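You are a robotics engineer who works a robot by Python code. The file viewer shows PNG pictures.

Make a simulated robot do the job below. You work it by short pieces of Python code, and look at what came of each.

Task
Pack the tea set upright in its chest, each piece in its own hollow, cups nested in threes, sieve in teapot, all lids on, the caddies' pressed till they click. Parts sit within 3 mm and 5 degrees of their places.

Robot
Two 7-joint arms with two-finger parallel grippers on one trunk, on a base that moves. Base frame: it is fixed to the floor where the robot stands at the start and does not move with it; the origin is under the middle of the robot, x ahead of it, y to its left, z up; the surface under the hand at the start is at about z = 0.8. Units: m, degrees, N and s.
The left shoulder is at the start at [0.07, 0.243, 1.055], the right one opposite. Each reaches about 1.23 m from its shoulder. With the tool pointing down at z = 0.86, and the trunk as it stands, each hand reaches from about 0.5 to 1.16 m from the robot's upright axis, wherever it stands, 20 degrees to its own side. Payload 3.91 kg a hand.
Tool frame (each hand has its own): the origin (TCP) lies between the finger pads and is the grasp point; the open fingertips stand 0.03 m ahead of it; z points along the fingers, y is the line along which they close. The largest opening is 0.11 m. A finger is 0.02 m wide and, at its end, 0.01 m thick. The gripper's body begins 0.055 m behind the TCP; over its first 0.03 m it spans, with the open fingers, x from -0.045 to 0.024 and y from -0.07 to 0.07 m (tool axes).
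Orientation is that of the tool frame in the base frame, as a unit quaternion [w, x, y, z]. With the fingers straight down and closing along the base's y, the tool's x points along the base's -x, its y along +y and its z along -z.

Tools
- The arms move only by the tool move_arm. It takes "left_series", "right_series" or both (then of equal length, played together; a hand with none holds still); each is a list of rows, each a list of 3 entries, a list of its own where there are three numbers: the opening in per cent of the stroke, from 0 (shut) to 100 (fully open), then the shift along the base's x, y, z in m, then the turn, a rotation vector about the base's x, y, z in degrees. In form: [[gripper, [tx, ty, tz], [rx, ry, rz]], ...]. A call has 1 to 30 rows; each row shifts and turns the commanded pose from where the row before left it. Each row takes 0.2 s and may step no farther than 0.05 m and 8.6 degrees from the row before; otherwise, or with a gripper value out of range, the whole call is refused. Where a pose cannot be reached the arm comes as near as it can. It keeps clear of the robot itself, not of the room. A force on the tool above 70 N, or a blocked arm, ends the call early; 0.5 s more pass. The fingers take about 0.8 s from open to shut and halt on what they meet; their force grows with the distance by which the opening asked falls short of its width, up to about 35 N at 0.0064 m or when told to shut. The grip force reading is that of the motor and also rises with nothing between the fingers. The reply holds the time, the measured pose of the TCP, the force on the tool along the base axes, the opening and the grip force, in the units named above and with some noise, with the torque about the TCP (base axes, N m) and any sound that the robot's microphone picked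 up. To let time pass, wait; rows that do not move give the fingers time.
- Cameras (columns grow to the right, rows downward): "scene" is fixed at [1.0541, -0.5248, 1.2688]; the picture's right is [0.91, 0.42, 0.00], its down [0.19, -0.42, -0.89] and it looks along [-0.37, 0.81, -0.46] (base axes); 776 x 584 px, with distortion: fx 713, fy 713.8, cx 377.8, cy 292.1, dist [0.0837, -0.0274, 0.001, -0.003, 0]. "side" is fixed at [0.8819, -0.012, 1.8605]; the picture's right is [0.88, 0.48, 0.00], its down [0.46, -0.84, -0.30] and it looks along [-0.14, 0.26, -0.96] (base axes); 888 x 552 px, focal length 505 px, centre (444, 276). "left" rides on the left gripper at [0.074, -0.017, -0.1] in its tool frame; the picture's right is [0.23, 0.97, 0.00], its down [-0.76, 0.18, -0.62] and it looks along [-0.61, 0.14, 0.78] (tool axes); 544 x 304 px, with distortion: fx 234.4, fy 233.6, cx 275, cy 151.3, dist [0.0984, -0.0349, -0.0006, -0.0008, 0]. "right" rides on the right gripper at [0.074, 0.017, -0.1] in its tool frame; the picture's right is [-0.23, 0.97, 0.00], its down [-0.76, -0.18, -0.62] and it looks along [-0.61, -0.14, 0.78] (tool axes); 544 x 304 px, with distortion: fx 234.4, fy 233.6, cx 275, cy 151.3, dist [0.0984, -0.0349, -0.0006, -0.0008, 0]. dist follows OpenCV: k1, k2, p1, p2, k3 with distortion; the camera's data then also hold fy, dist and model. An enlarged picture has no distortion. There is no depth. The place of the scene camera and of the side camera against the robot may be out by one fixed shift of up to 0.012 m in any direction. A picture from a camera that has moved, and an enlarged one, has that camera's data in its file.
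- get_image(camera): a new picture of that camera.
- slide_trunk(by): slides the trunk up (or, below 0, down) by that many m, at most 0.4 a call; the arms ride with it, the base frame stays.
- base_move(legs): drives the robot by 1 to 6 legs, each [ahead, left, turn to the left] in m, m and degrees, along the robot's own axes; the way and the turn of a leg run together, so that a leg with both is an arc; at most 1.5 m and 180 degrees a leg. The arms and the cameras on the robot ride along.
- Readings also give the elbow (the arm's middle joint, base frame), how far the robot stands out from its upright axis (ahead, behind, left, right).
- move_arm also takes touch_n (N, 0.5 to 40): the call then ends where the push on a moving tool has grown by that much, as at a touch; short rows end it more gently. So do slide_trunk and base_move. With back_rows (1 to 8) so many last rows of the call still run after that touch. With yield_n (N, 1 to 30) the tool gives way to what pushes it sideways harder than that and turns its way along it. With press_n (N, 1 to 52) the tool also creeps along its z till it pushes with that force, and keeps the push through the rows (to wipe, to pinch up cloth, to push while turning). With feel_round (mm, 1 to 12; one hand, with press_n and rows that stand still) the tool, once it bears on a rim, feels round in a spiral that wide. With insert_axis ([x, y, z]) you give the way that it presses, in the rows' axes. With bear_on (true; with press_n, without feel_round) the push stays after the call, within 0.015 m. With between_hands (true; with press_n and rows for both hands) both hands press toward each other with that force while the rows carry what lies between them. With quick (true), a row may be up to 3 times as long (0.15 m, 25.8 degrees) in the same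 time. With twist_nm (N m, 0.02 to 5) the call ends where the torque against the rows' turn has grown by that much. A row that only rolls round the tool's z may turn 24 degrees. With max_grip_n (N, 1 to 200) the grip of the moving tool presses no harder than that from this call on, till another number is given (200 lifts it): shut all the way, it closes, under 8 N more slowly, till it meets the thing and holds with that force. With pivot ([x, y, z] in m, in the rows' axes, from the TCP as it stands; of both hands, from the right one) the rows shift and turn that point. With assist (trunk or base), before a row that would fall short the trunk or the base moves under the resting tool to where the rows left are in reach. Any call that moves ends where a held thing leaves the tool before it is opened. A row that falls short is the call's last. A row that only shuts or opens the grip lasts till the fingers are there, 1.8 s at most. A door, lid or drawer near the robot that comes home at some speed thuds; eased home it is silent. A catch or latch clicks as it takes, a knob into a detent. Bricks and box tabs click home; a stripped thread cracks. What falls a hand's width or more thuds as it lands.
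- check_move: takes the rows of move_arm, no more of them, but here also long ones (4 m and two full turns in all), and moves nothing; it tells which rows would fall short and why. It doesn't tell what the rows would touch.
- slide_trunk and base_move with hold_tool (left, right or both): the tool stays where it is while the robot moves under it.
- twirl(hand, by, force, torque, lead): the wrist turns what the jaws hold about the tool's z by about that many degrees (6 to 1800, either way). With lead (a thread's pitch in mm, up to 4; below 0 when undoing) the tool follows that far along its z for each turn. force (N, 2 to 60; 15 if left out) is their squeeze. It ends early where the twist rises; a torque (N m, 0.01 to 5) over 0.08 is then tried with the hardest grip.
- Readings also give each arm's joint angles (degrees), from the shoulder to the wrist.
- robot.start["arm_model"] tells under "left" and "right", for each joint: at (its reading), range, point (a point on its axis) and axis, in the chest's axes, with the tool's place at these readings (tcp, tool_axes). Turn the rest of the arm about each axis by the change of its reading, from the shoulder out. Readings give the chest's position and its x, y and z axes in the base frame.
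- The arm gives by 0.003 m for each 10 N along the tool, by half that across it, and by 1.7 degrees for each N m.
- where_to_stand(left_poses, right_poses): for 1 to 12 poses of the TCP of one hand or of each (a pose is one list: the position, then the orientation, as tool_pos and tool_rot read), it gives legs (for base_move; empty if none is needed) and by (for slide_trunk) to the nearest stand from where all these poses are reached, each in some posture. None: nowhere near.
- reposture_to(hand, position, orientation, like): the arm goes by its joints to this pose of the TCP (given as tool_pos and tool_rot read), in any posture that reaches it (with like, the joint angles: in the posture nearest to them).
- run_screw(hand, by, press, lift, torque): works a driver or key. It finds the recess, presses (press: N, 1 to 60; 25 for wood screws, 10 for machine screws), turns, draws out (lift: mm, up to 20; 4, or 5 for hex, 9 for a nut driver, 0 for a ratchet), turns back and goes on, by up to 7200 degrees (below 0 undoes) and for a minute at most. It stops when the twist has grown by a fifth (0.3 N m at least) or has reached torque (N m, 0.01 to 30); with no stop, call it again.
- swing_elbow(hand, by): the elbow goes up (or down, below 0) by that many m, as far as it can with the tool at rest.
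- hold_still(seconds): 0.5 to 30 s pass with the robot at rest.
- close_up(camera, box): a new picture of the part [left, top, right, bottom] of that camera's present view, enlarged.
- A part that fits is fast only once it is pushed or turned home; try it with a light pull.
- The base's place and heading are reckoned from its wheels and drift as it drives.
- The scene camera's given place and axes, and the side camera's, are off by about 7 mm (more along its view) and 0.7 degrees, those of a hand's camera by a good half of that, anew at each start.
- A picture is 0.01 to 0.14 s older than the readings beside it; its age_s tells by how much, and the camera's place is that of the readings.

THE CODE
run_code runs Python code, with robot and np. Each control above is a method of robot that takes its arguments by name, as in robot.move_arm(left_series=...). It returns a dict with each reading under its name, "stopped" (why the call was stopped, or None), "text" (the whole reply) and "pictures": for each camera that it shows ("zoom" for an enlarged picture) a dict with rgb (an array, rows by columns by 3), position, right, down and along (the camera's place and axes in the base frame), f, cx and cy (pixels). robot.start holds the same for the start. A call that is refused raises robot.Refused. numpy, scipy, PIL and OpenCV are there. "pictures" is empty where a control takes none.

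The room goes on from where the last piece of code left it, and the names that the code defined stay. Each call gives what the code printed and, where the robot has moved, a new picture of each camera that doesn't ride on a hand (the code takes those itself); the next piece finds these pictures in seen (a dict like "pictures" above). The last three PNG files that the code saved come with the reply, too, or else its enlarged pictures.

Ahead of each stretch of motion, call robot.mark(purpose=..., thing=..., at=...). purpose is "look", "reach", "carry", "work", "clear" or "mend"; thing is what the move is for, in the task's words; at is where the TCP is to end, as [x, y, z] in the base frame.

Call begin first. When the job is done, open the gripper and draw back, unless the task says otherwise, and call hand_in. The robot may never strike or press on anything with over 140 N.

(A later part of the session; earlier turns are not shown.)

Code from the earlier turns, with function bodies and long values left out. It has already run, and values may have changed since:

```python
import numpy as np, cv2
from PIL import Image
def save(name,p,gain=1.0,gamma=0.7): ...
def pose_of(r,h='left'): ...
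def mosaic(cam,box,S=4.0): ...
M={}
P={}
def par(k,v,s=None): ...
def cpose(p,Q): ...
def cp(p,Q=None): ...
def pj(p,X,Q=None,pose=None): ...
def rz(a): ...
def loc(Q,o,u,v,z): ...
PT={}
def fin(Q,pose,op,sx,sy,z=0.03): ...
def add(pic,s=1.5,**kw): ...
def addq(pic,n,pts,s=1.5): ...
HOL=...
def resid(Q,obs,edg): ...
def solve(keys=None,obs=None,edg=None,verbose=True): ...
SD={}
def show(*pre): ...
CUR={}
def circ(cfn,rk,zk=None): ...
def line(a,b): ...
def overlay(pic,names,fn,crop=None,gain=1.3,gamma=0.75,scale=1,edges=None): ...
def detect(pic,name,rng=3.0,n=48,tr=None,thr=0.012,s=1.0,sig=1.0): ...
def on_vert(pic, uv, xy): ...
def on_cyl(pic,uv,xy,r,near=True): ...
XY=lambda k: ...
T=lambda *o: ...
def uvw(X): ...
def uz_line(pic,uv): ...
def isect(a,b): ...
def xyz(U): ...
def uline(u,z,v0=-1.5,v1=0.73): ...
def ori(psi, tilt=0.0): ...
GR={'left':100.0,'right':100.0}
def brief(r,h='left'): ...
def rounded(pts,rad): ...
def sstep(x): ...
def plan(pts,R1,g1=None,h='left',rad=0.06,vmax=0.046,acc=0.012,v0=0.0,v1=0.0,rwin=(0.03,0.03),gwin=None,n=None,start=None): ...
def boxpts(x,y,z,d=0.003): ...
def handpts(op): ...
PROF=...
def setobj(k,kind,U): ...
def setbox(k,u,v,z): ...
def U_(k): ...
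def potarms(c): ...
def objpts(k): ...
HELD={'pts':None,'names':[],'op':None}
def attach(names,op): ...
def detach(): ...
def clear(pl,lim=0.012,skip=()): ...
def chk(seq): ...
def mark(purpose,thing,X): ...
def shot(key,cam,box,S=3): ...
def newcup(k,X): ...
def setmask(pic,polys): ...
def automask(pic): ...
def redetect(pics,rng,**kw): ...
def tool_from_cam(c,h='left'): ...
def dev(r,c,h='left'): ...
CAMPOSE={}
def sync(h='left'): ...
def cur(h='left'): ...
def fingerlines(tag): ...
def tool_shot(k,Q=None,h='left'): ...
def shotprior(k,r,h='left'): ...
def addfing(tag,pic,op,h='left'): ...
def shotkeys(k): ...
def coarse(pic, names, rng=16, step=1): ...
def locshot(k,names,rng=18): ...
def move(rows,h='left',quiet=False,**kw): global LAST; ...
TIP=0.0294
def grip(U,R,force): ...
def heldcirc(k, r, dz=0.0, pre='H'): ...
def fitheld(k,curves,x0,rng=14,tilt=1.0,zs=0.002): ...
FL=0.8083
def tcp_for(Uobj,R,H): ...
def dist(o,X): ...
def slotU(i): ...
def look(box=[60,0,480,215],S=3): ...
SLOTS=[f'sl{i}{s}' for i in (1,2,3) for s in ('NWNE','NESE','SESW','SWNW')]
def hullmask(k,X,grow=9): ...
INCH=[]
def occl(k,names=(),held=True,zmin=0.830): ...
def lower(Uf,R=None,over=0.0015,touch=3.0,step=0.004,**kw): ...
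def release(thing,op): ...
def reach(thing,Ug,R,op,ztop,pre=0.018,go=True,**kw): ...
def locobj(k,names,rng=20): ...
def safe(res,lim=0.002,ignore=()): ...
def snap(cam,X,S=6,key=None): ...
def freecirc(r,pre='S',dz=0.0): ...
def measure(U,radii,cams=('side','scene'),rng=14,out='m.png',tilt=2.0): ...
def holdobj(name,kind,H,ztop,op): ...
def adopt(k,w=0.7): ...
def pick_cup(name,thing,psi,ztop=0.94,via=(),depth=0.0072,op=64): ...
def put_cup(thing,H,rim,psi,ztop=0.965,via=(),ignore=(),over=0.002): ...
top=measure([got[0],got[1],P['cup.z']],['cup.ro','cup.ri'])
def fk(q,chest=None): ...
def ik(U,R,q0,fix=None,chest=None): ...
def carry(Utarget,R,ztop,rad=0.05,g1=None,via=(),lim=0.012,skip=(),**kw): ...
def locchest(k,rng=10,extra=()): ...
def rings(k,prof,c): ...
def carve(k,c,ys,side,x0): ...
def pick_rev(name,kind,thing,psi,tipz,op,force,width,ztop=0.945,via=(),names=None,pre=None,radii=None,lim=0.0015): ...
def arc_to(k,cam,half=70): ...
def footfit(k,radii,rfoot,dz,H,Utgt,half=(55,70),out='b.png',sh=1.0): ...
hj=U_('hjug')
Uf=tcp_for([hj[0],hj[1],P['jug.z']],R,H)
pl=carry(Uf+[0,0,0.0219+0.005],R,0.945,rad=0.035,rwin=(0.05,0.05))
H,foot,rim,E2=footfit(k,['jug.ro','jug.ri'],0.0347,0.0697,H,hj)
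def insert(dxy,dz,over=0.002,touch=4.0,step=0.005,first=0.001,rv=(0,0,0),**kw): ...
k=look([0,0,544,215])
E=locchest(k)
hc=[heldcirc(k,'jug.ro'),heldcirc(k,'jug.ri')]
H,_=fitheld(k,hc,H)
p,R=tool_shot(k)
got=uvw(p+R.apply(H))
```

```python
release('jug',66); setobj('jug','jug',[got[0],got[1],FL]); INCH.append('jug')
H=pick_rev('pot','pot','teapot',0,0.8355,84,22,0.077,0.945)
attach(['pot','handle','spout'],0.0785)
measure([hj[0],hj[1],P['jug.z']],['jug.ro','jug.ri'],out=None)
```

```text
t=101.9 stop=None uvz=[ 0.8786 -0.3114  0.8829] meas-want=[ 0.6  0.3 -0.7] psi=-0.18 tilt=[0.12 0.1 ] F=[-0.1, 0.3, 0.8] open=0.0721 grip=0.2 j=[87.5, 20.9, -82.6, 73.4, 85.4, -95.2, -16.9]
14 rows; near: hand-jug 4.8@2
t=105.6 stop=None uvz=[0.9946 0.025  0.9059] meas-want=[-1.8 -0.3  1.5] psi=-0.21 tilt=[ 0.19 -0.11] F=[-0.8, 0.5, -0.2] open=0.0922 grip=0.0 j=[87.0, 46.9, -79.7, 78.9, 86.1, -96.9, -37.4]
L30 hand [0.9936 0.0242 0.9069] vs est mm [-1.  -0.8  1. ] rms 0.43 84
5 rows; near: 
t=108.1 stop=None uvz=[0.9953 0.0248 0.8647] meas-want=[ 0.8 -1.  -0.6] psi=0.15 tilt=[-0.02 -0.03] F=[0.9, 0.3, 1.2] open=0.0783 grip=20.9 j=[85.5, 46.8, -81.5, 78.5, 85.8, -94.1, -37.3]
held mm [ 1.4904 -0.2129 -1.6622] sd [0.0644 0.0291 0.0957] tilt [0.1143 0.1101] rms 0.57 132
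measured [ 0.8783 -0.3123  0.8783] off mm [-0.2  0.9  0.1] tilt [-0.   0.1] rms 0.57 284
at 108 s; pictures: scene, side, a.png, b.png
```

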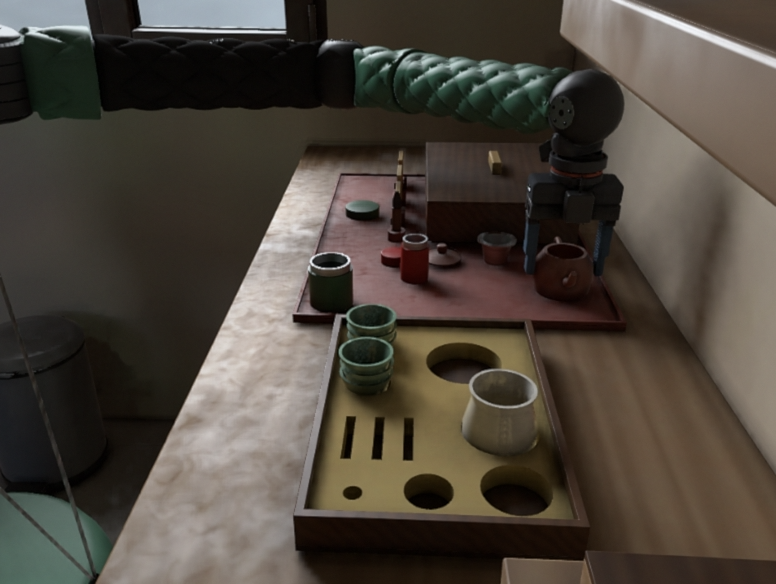

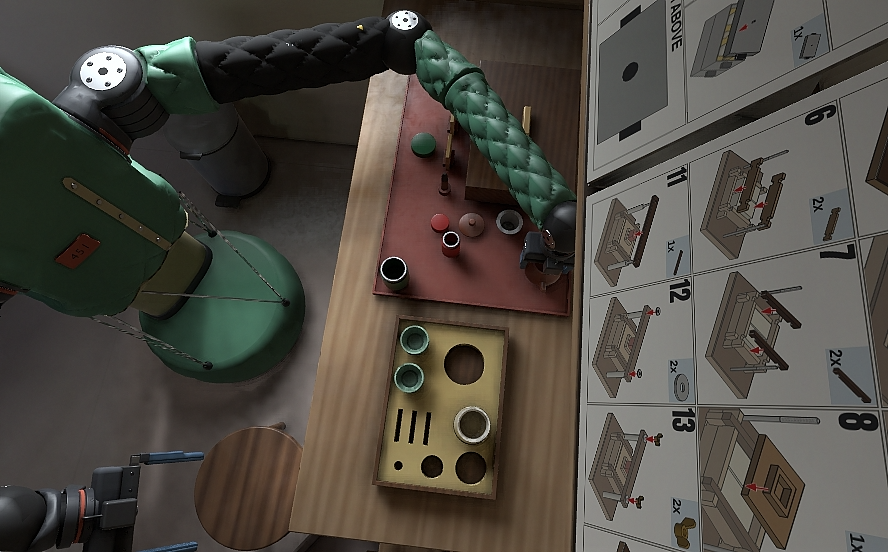

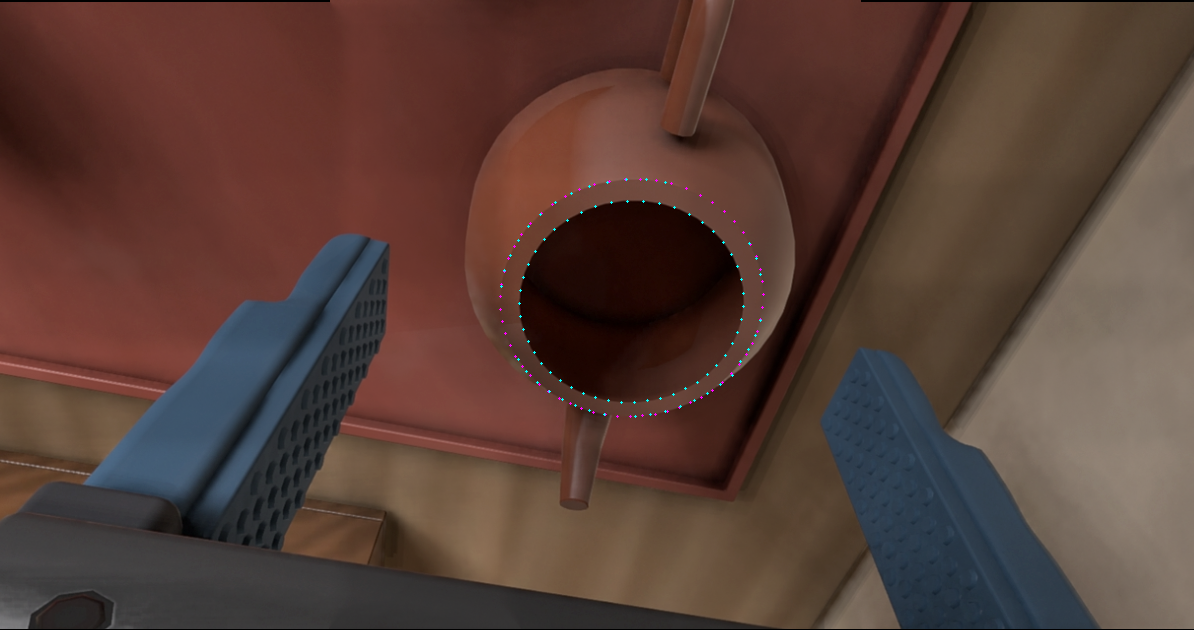

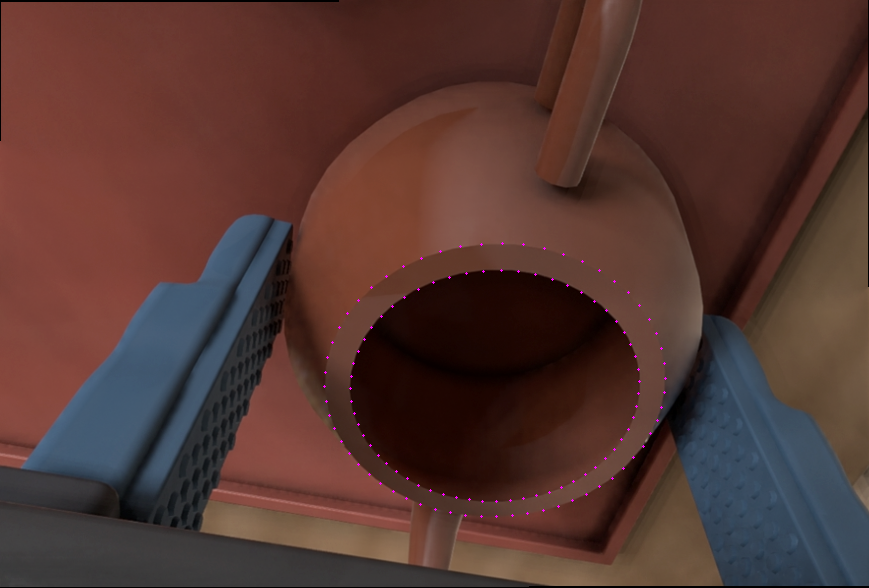

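```python
hp=U_('hpot'); R=ori(0); Uf=tcp_for([hp[0],hp[1],P['pot.z']],R,H)
pl=carry(Uf+[0,0,0.016],R,0.93,rad=0.032,vmax=0.04); res=clear(pl); safe(res,0.0015,ignore=('tray',))
mark('carry','teapot',xyz(Uf)); move(pl['rows'])
k=look([0,0,544,215]); E=locchest(k); adopt(k)
hc=[heldcirc(k,'pot.ro'),heldcirc(k,'pot.ri')]; H,_=fitheld(k,hc,H); p,R=tool_shot(k); got=uvw(p+R.apply(H)); print(got,(got-[hp[0],hp[1],P['pot.z']])*1000)
overlay(k,hc,'a.png',gain=1.1,gamma=0.9,edges=E); snap('scene',xyz([hp[0],hp[1],0.855])); overlay('sceneS',hc,'b.png',gain=1.5,gamma=0.7);
```

```text
13 rows; near: held-tray 1.9@1, held-foam 3.7@13, held-wN 8.9@13
t=111.9 stop=None uvz=[ 0.8512 -0.1989  0.8807] meas-want=[-0.2 -0.1  1. ] psi=0.07 tilt=[-0.16 -0.22] F=[1.0, 0.0, -2.1] open=0.0783 grip=20.4 j=[86.8, 33.6, -82.1, 88.8, 87.0, -95.5, -13.8]
L32 hand [ 0.8515 -0.1991  0.8822] vs est mm [ 0.3 -0.3  1.5] rms 0.73 27 sd [0.28 0.23 0.25]
held mm [ 1.4739 -0.2307 -1.673 ] sd [0.0657 0.0317 0.1012] tilt [0.074 0.165] rms 0.58 127
[ 0.8513 -0.1976  0.8839] [ 0.2515 -0.2961 17.7512]
at 112 s; pictures: scene, side, a.png, b.png
```

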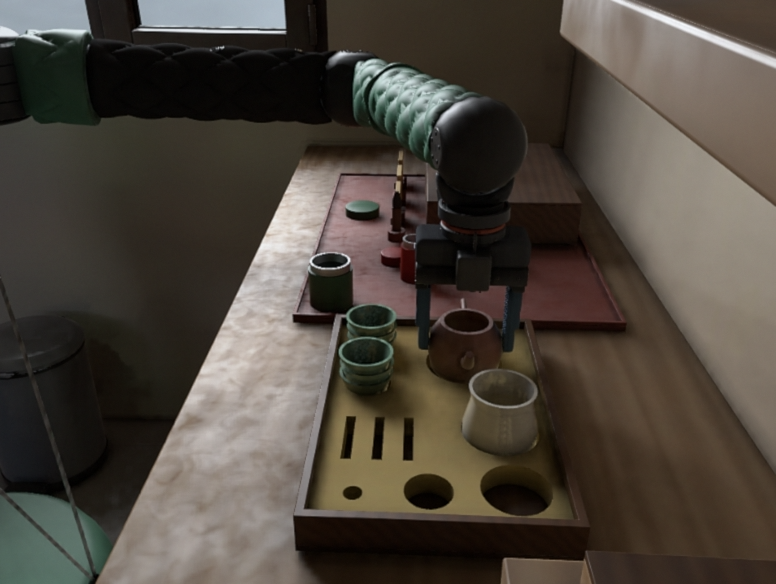

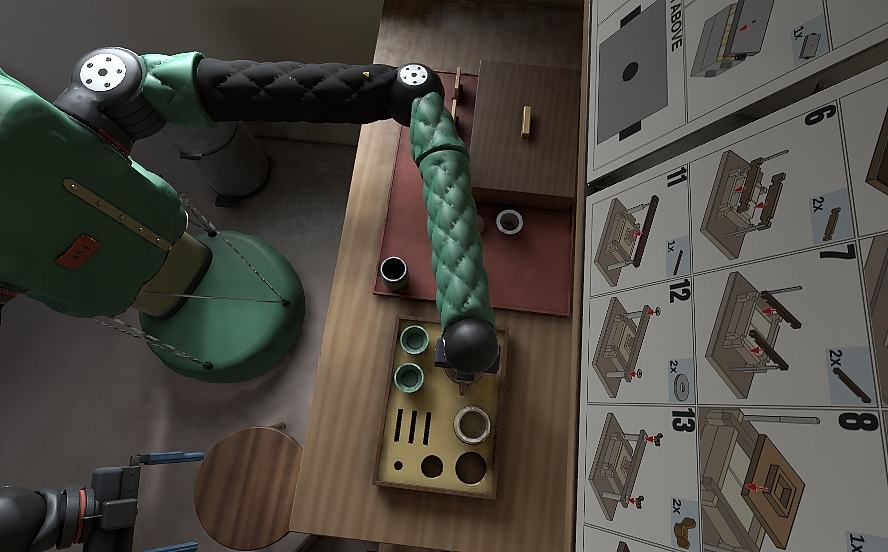

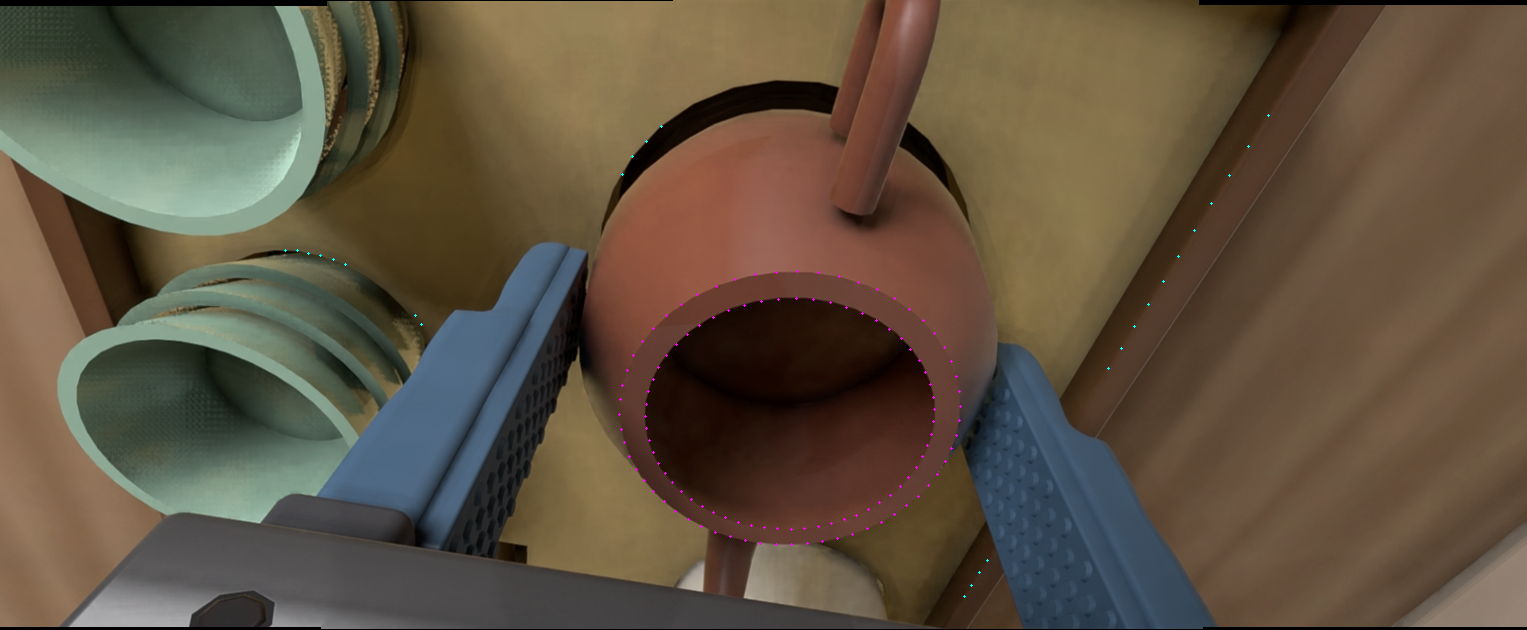

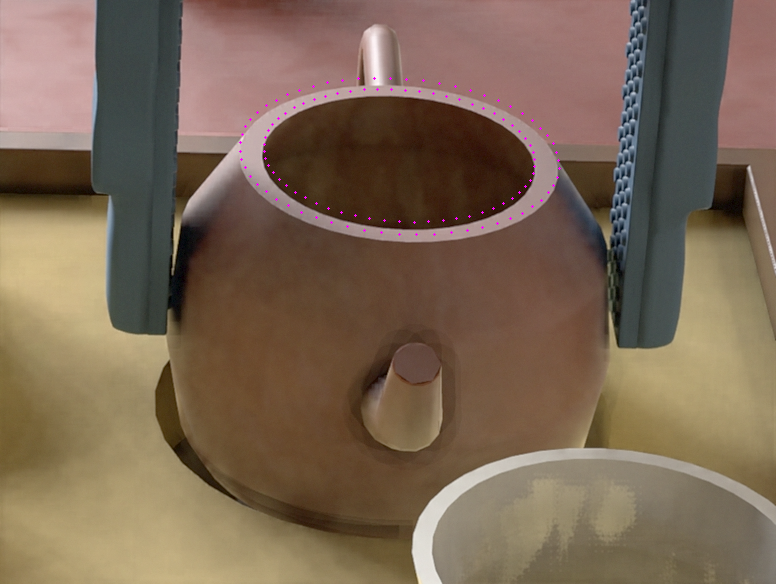

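```python
KNOWN={}
def known(name,U,radii):
    X=xyz(U)
    for i,r in enumerate(radii):
        def fn(Q,t,r=r): rr=Q[r] if isinstance(r,str) else r; return X+np.stack([rr*np.cos(t),rr*np.sin(t),0*t],1)
        fn.closed=True; CUR[f'K{name}{i}']=fn
    KNOWN[name]=[f'K{name}{i}' for i in range(len(radii))]
known('cE',[0.7472,-0.2405,0.8683],['cup.ro','cup.ri']);known('cF',[0.7479,-0.1664,0.8683],['cup.ro','cup.ri']);known('jug',[0.8783,-0.3123,0.8783],['jug.ri'])
_attach=attach
def attach(names,op):
    _attach(names,op); p,R=cur(); HELD['parts']=[R.inv().apply(xyz(objpts(k))-p) for k in names]
def occl(k,names=(),held=True,zmin=0.830):
    if held and HELD['pts'] is not None:
        p,R=cur()
        for part in HELD['parts']: X=p+R.apply(part); hullmask(k,X[X[:,2]>zmin],6)
    for n in names:
        if n in HELD['names']: continue
        X=xyz(objpts(n)); hullmask(k,X[X[:,2]>zmin],6)
n1=len(objpts('pot'));n2=len(objpts('handle')); HELD['parts']=[HELD['pts'][:n1],HELD['pts'][n1:n1+n2],HELD['pts'][n1+n2:]]
def locchest(k,rng=10,extra=()):
    names=list(HOL)+SLOTS+['chiNWNE','chiNESE','chiSESW','chiSWNW']+list(extra)
    automask(k); occl(k,[]); m0=M[k]['mask'].copy(); occl(k,INCH); m1=M[k]['mask'].copy(); kn=[n for v in KNOWN.values() for n in v]
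    M[k]['mask']=m0; sh=coarse(k,names+kn,rng); z=0.18
    P[k+'.t0']-=sh[0]*z/M[k]['f']; P[k+'.t1']-=sh[1]*z/M[k]['f']
    for r_ in (5,3,2):
        M[k]['mask']=m1
        E=[e for n in names for e in [detect(k,n,r_,n=(60 if CUR[n].closed else 50 if n[:3]=='chi' else (6 if n[-4:] in('NWNE','SESW') and n[:2]=='sl' else 20)),thr=0.015,s=(3.0 if n[:3]=='chi' else 1.0))] if e]
        M[k]['mask']=m0
        E+=[e for n in kn for e in [detect(k,n,r_,n=40,thr=0.015,s=2.0)] if e]
        solve(shotkeys(k),[],E,False)
    rr=resid(P,[],E); p,R=tool_shot(k)
    print(k,'hand',uvw(p),'vs est mm',(uvw(p-cur()[0])*1000).round(1),'rms',rr.std().round(2),len(rr),'sd',(np.array([SD[f'{k}.t{i}'] for i in range(3)])*1000).round(2))
    automask(k); return E
E=locchest(k); H,_=fitheld(k,hc,H); p,R=tool_shot(k); got=uvw(p+R.apply(H)); print(got,(got-[hp[0],hp[1],P['pot.z']])*1000)
overlay(k,hc,'a.png',gain=1.1,gamma=0.9,edges=E); overlay('sceneS',hc+['hpot','Kjug0'],'b.png',gain=1.5,gamma=0.7);
```

```text
L32 hand [ 0.8515 -0.1994  0.8812] vs est mm [ 0.1 -0.4 -0.5] rms 0.35 108 sd [0.16 0.18 0.11]
held mm [ 1.4779 -0.2605 -1.6882] sd [0.0657 0.0317 0.1012] tilt [0.0741 0.1656] rms 0.58 127
[ 0.8512 -0.198   0.8829] [ 0.1793 -0.6201 16.8045]
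at 112 s; pictures: a.png, b.png
```

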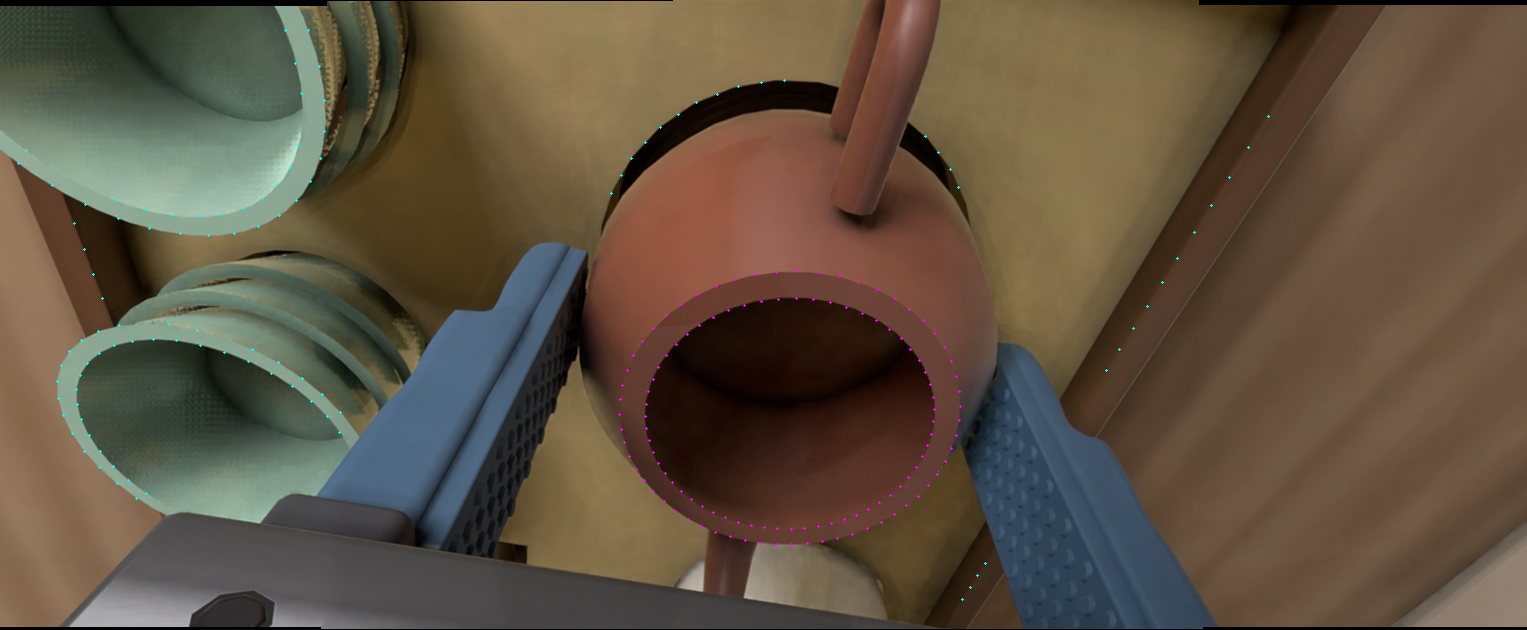

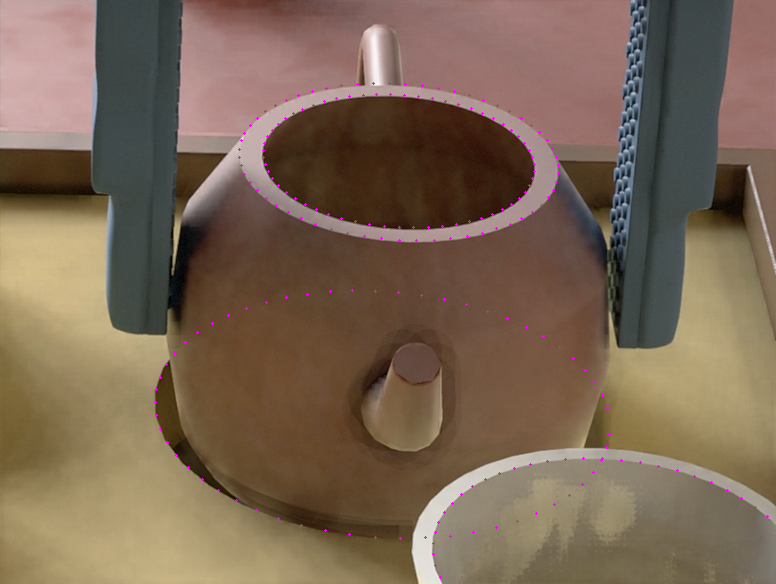

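```python
CAMPOSE['left']=(tool_shot(k)[0],cur()[1])
r=insert((-0.0001,0.0003),0.0168,touch=5)
k=look([0,0,544,215]); E=locchest(k); adopt(k); hc=[heldcirc(k,'pot.ro'),heldcirc(k,'pot.ri')]; H,_=fitheld(k,hc,H); p,R=tool_shot(k); got=uvw(p+R.apply(H)); print(got,(got-[hp[0],hp[1],P['pot.z']])*1000)
snap('scene',xyz([hp[0],hp[1],0.85])); save('b.png',M['sceneS'],1.5,0.7)
snap('scene',PT['sv'](P)-[0.01,0.01,0.01]); save('c.png',cv2.resize(M['sceneS']['rgb'],None,fx=1.5,fy=1.5,interpolation=cv2.INTER_CUBIC),1.6,0.65)
```

```text
t=113.6 stop=stopped in row 5 (left hand): the force on the tool changed by as much as was asked; the commanded pose now lies on the row's line, as far along as the tool got uvz=[ 0.8524 -0.1996  0.8646] meas-want=[ 1.  -0.5  2.1] psi=0.09 tilt=[-0.05 -0.32] F=[0.3, 0.0, -1.6] open=0.0783 grip=20.2 j=[85.6, 33.6, -82.2, 88.8, 86.1, -94.6, -13.9]
   | stopped in row 5 (left hand): the force on the tool changed by as much as was asked; the commanded pose now lies on the row's line, as far along as the tool got
L33 hand [ 0.8516 -0.1996  0.865 ] vs est mm [-0.8  0.   0.4] rms 0.5 114 sd [0.14 0.15 0.09]
held mm [ 1.2768 -0.2481 -1.6414] sd [0.063  0.0302 0.096 ] tilt [0.067  0.4342] rms 0.57 130
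[ 0.8513 -0.1983  0.8666] [ 0.2817 -0.9727  0.4829]
at 114 s; pictures: scene, side, b.png, c.png
```

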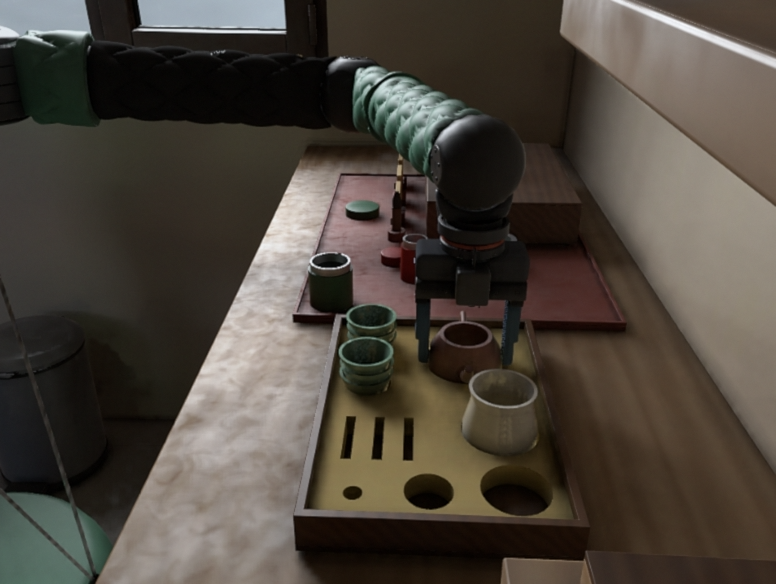

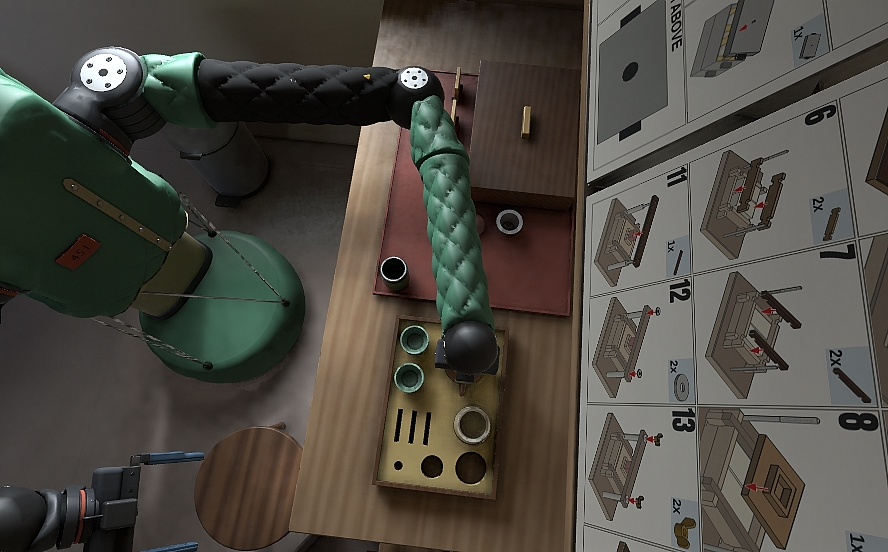

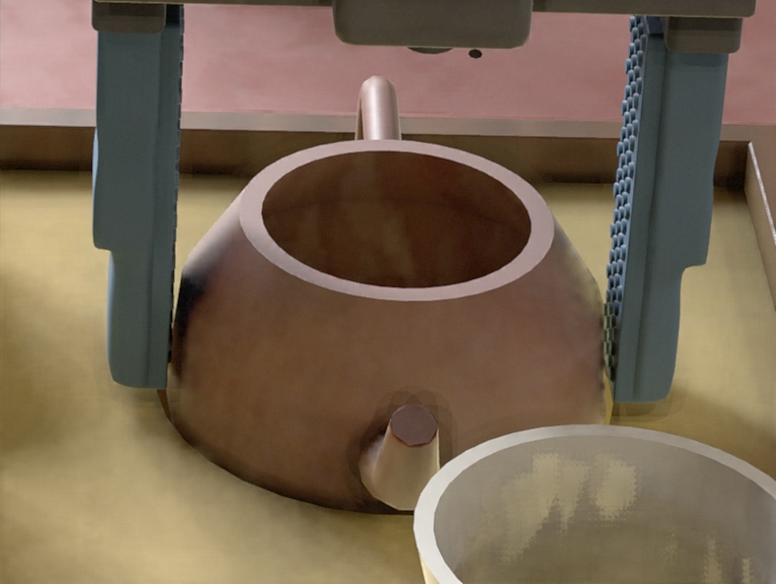

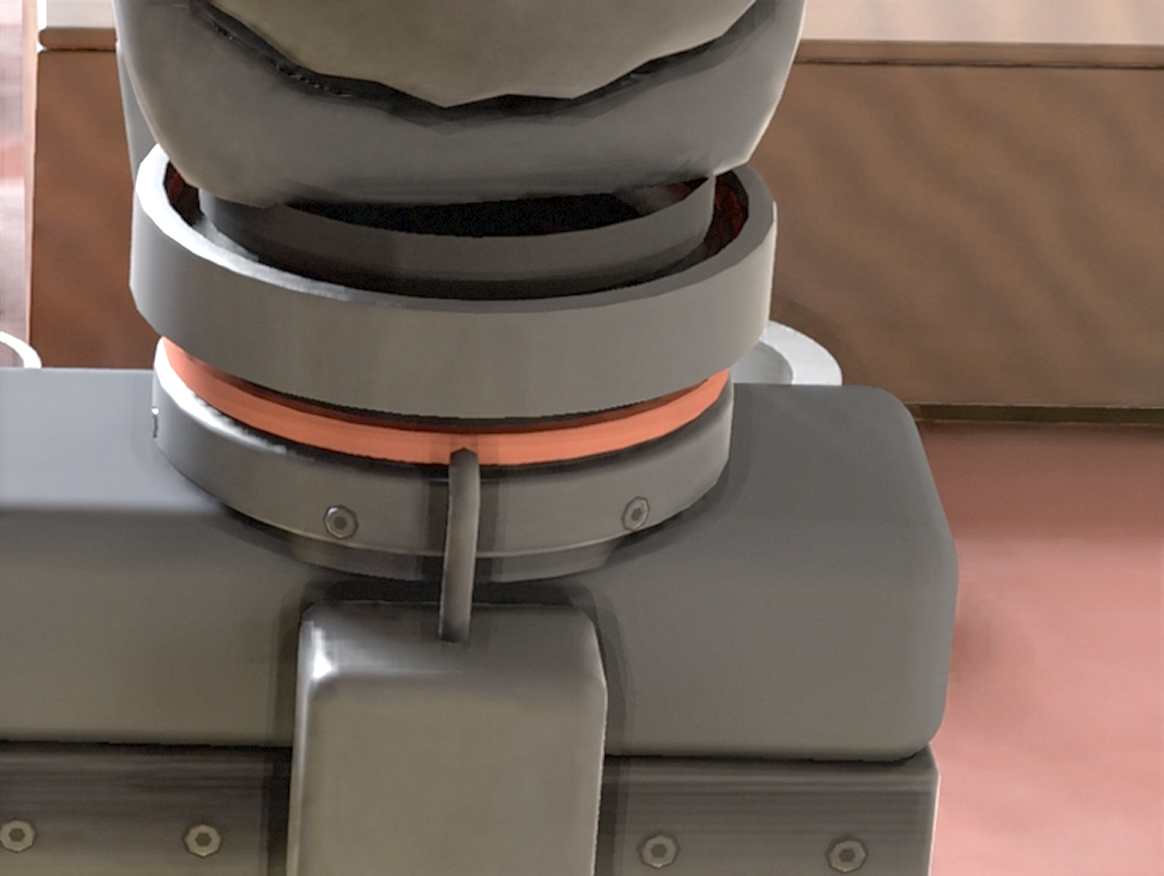

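```python
release('teapot',82); setobj('pot','pot',[got[0],got[1],FL]); potarms(got); INCH+=['pot','handle','spout']
c=U_('sv'); Ug=np.array([c[0],c[1],c[2]-0.0045+TIP])
pl=reach('sieve',Ug,ori(0),62,0.935,pre=0.013,go=False,rad=0.04); safe(clear(pl),0.0015)
mark('reach','sieve',xyz(Ug)); move(pl['rows'])
k=look(); hullmask(k,xyz(objpts('lid'))[::7],3); E,ok=locobj(k,['svo','svi']); overlay(k,['svo'],'a.png',gain=1.1,gamma=0.9,edges=E); print(ok)
potU=measure([got[0],got[1],P['pot.z']],['pot.ro','pot.ri'])
snap('scene',PT['sv'](P)-[0.01,0.0,0.01]); im=overlay('sceneS',['svo']+rings('sv',[(0.0,0.017),(0.0337,0.0285)],PT['sv'](P)),'c.png',gain=1.7,gamma=0.65,scale=1.5)
```

```text
t=114.6 stop=None uvz=[ 0.8517 -0.1994  0.8646] meas-want=[-0.5  1.  -1.1] psi=0.12 tilt=[-0.12 -0.2 ] F=[-0.6, -0.9, -0.7] open=0.0902 grip=0.0 j=[85.6, 33.7, -82.2, 88.8, 86.1, -94.7, -13.9]
14 rows; near: hand-pot 5.9@1, hand-foam 5.7@1, hand-sv 9.0@14
t=118.3 stop=None uvz=[0.9149 0.1153 0.8817] meas-want=[-0.8  1.  -1.2] psi=0.07 tilt=[-0.07 -0.1 ] F=[0.6, 0.0, 0.1] open=0.0683 grip=0.0 j=[84.9, 59.9, -79.7, 94.8, 87.8, -95.7, -34.0]
L34 hand [0.9145 0.1154 0.8821] vs est mm [-0.4  0.1  0.4] rms 0.64 87
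True
measured [ 0.8514 -0.198   0.8662] off mm [0.1 0.3 0.1] tilt [0.  0.1] rms 0.29 288
at 118 s; pictures: scene, side, a.png, m.png, c.png
```

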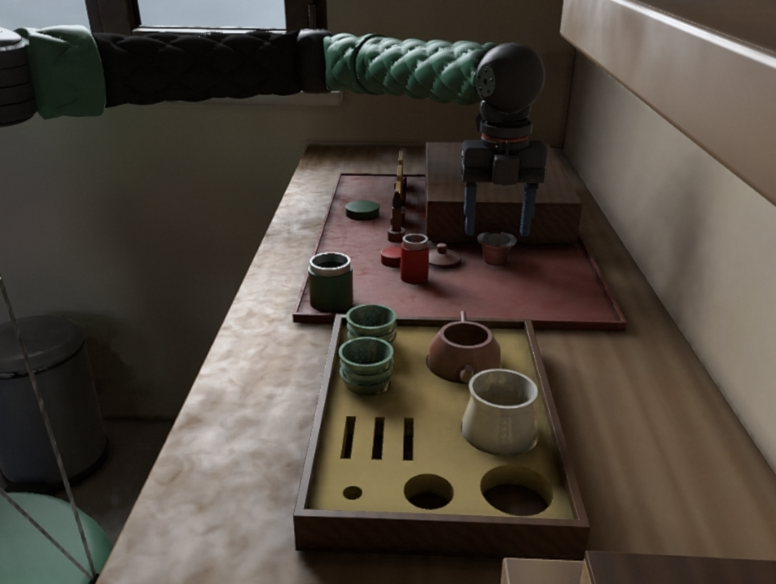

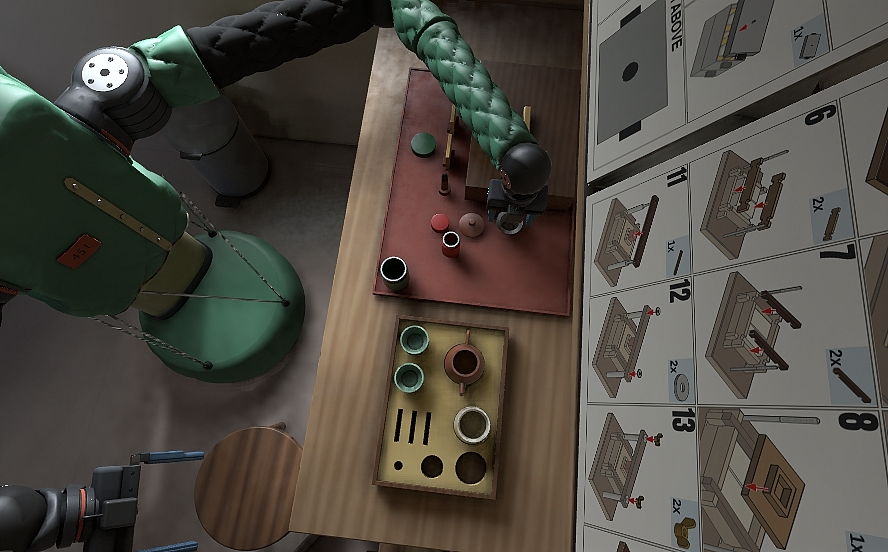

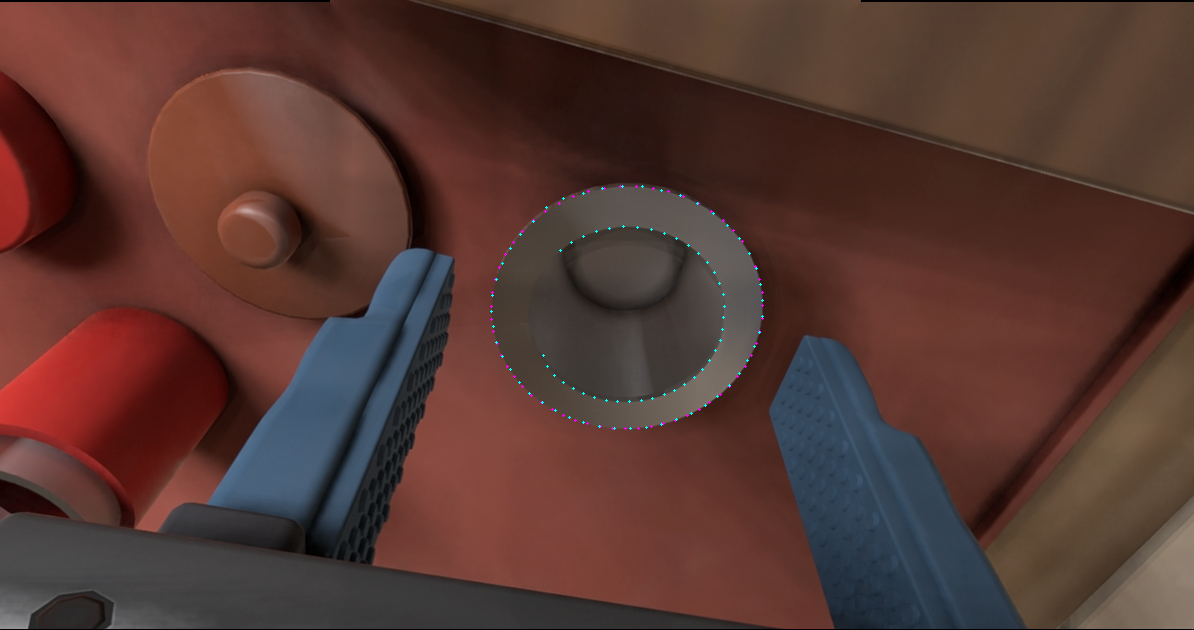

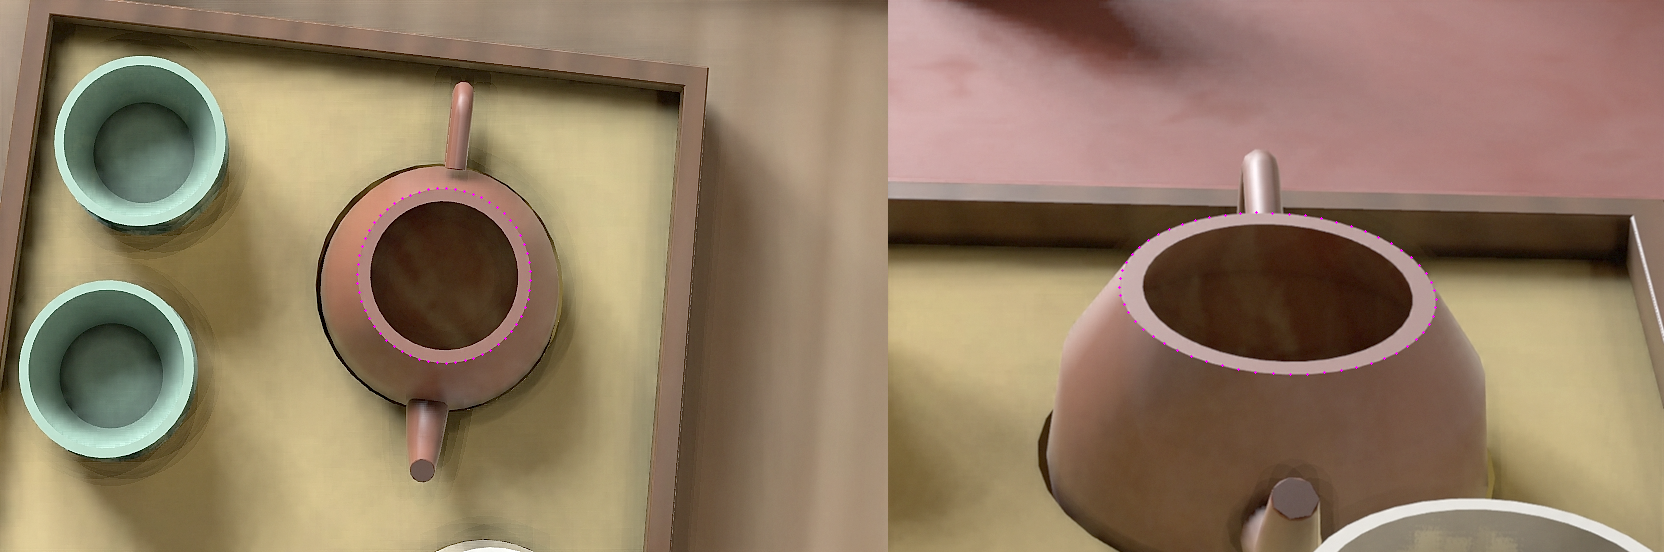

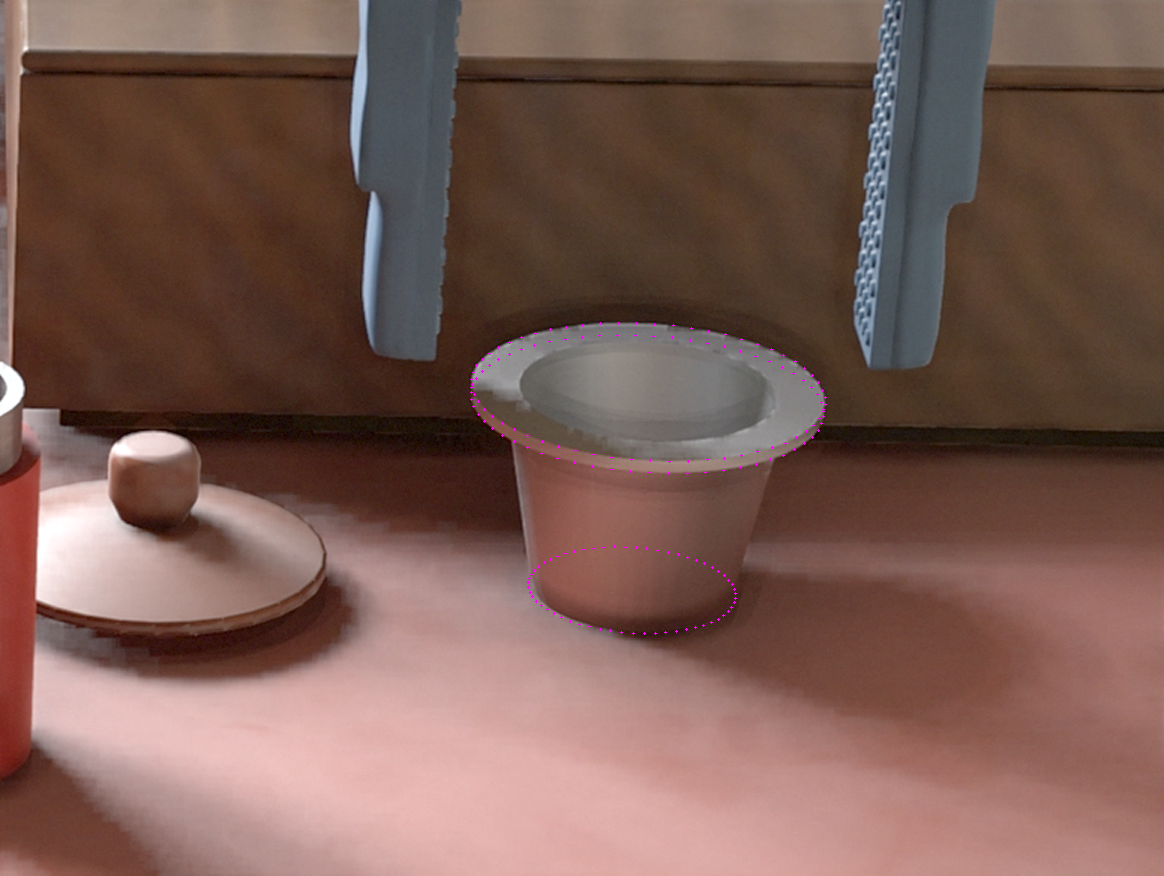

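```python
known('pot',potU,['pot.ri']); setobj('pot','pot',[potU[0],potU[1],FL])
PROF['sv']=[(0,.017),(.0337,.0218),(.0338,.0285),(.0358,.0285)]; setobj('sv','sv',[c[0],c[1],FL])
CAMPOSE['left']=(tool_shot(k)[0],cur()[1])
pl=plan([xyz(Ug)],ori(0),rad=0.005,acc=0.008,rwin=(0,0)); move(pl['rows'])
k=look([110,10,410,210]); E,ok=locobj(k,['svo','svi']); p,R=tool_shot(k); off=R.inv().apply(PT['sv'](P)-p); print('flange in tool',off*1000,'depth',(TIP-off[2])*1000); adopt(k,1.0)
dz=(TIP-off[2])-0.0045
rows=([[62,[0,0,float(dz)],[0,0,0]]] if abs(dz)>0.0011 else [])+[[0,[0,0,0],[0,0,0]]]
r=move(rows,max_grip_n=8)
k=look([110,10,410,210]); hc=[heldcirc(k,'sv.ro'),heldcirc(k,'sv.ri')]; H,_=fitheld(k,hc,[0,0,TIP-0.0045]); overlay(k,hc,'b.png',gain=1.2,gamma=0.8)
snap('scene',PT['sv'](P)-[0.0,0.0,0.005]); save('c.png',M['sceneS'],1.7,0.65)
```

```text
t=119.4 stop=None uvz=[0.9151 0.1149 0.8692] meas-want=[ 0.2 -0.5  0.7] psi=-0.01 tilt=[-0.13 -0.11] F=[-0.5, -0.2, -0.4] open=0.0683 grip=0.2 j=[84.2, 59.8, -80.4, 94.7, 87.3, -94.4, -34.1]
L35 hand [0.9152 0.115  0.869 ] vs est mm [ 0.   0.1 -0.2] rms 0.79 86
flange in tool [ 0.0754 -0.0436 24.8677] depth 4.5322946047256405
t=121.0 stop=None uvz=[0.9152 0.1147 0.8691] meas-want=[ 0.1 -1.3  0.5] psi=-0.02 tilt=[-0.06 -0.08] F=[0.3, 0.2, 0.3] open=0.0538 grip=10.1 j=[84.1, 59.8, -80.3, 94.8, 87.2, -94.5, -34.1]
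held mm [ 0.8188 -0.4128 24.7403] sd [0.0902 0.0405 0.1793] tilt [-0.6463  0.0515] rms 0.81 124
at 121 s; pictures: scene, side, b.png, c.png
```

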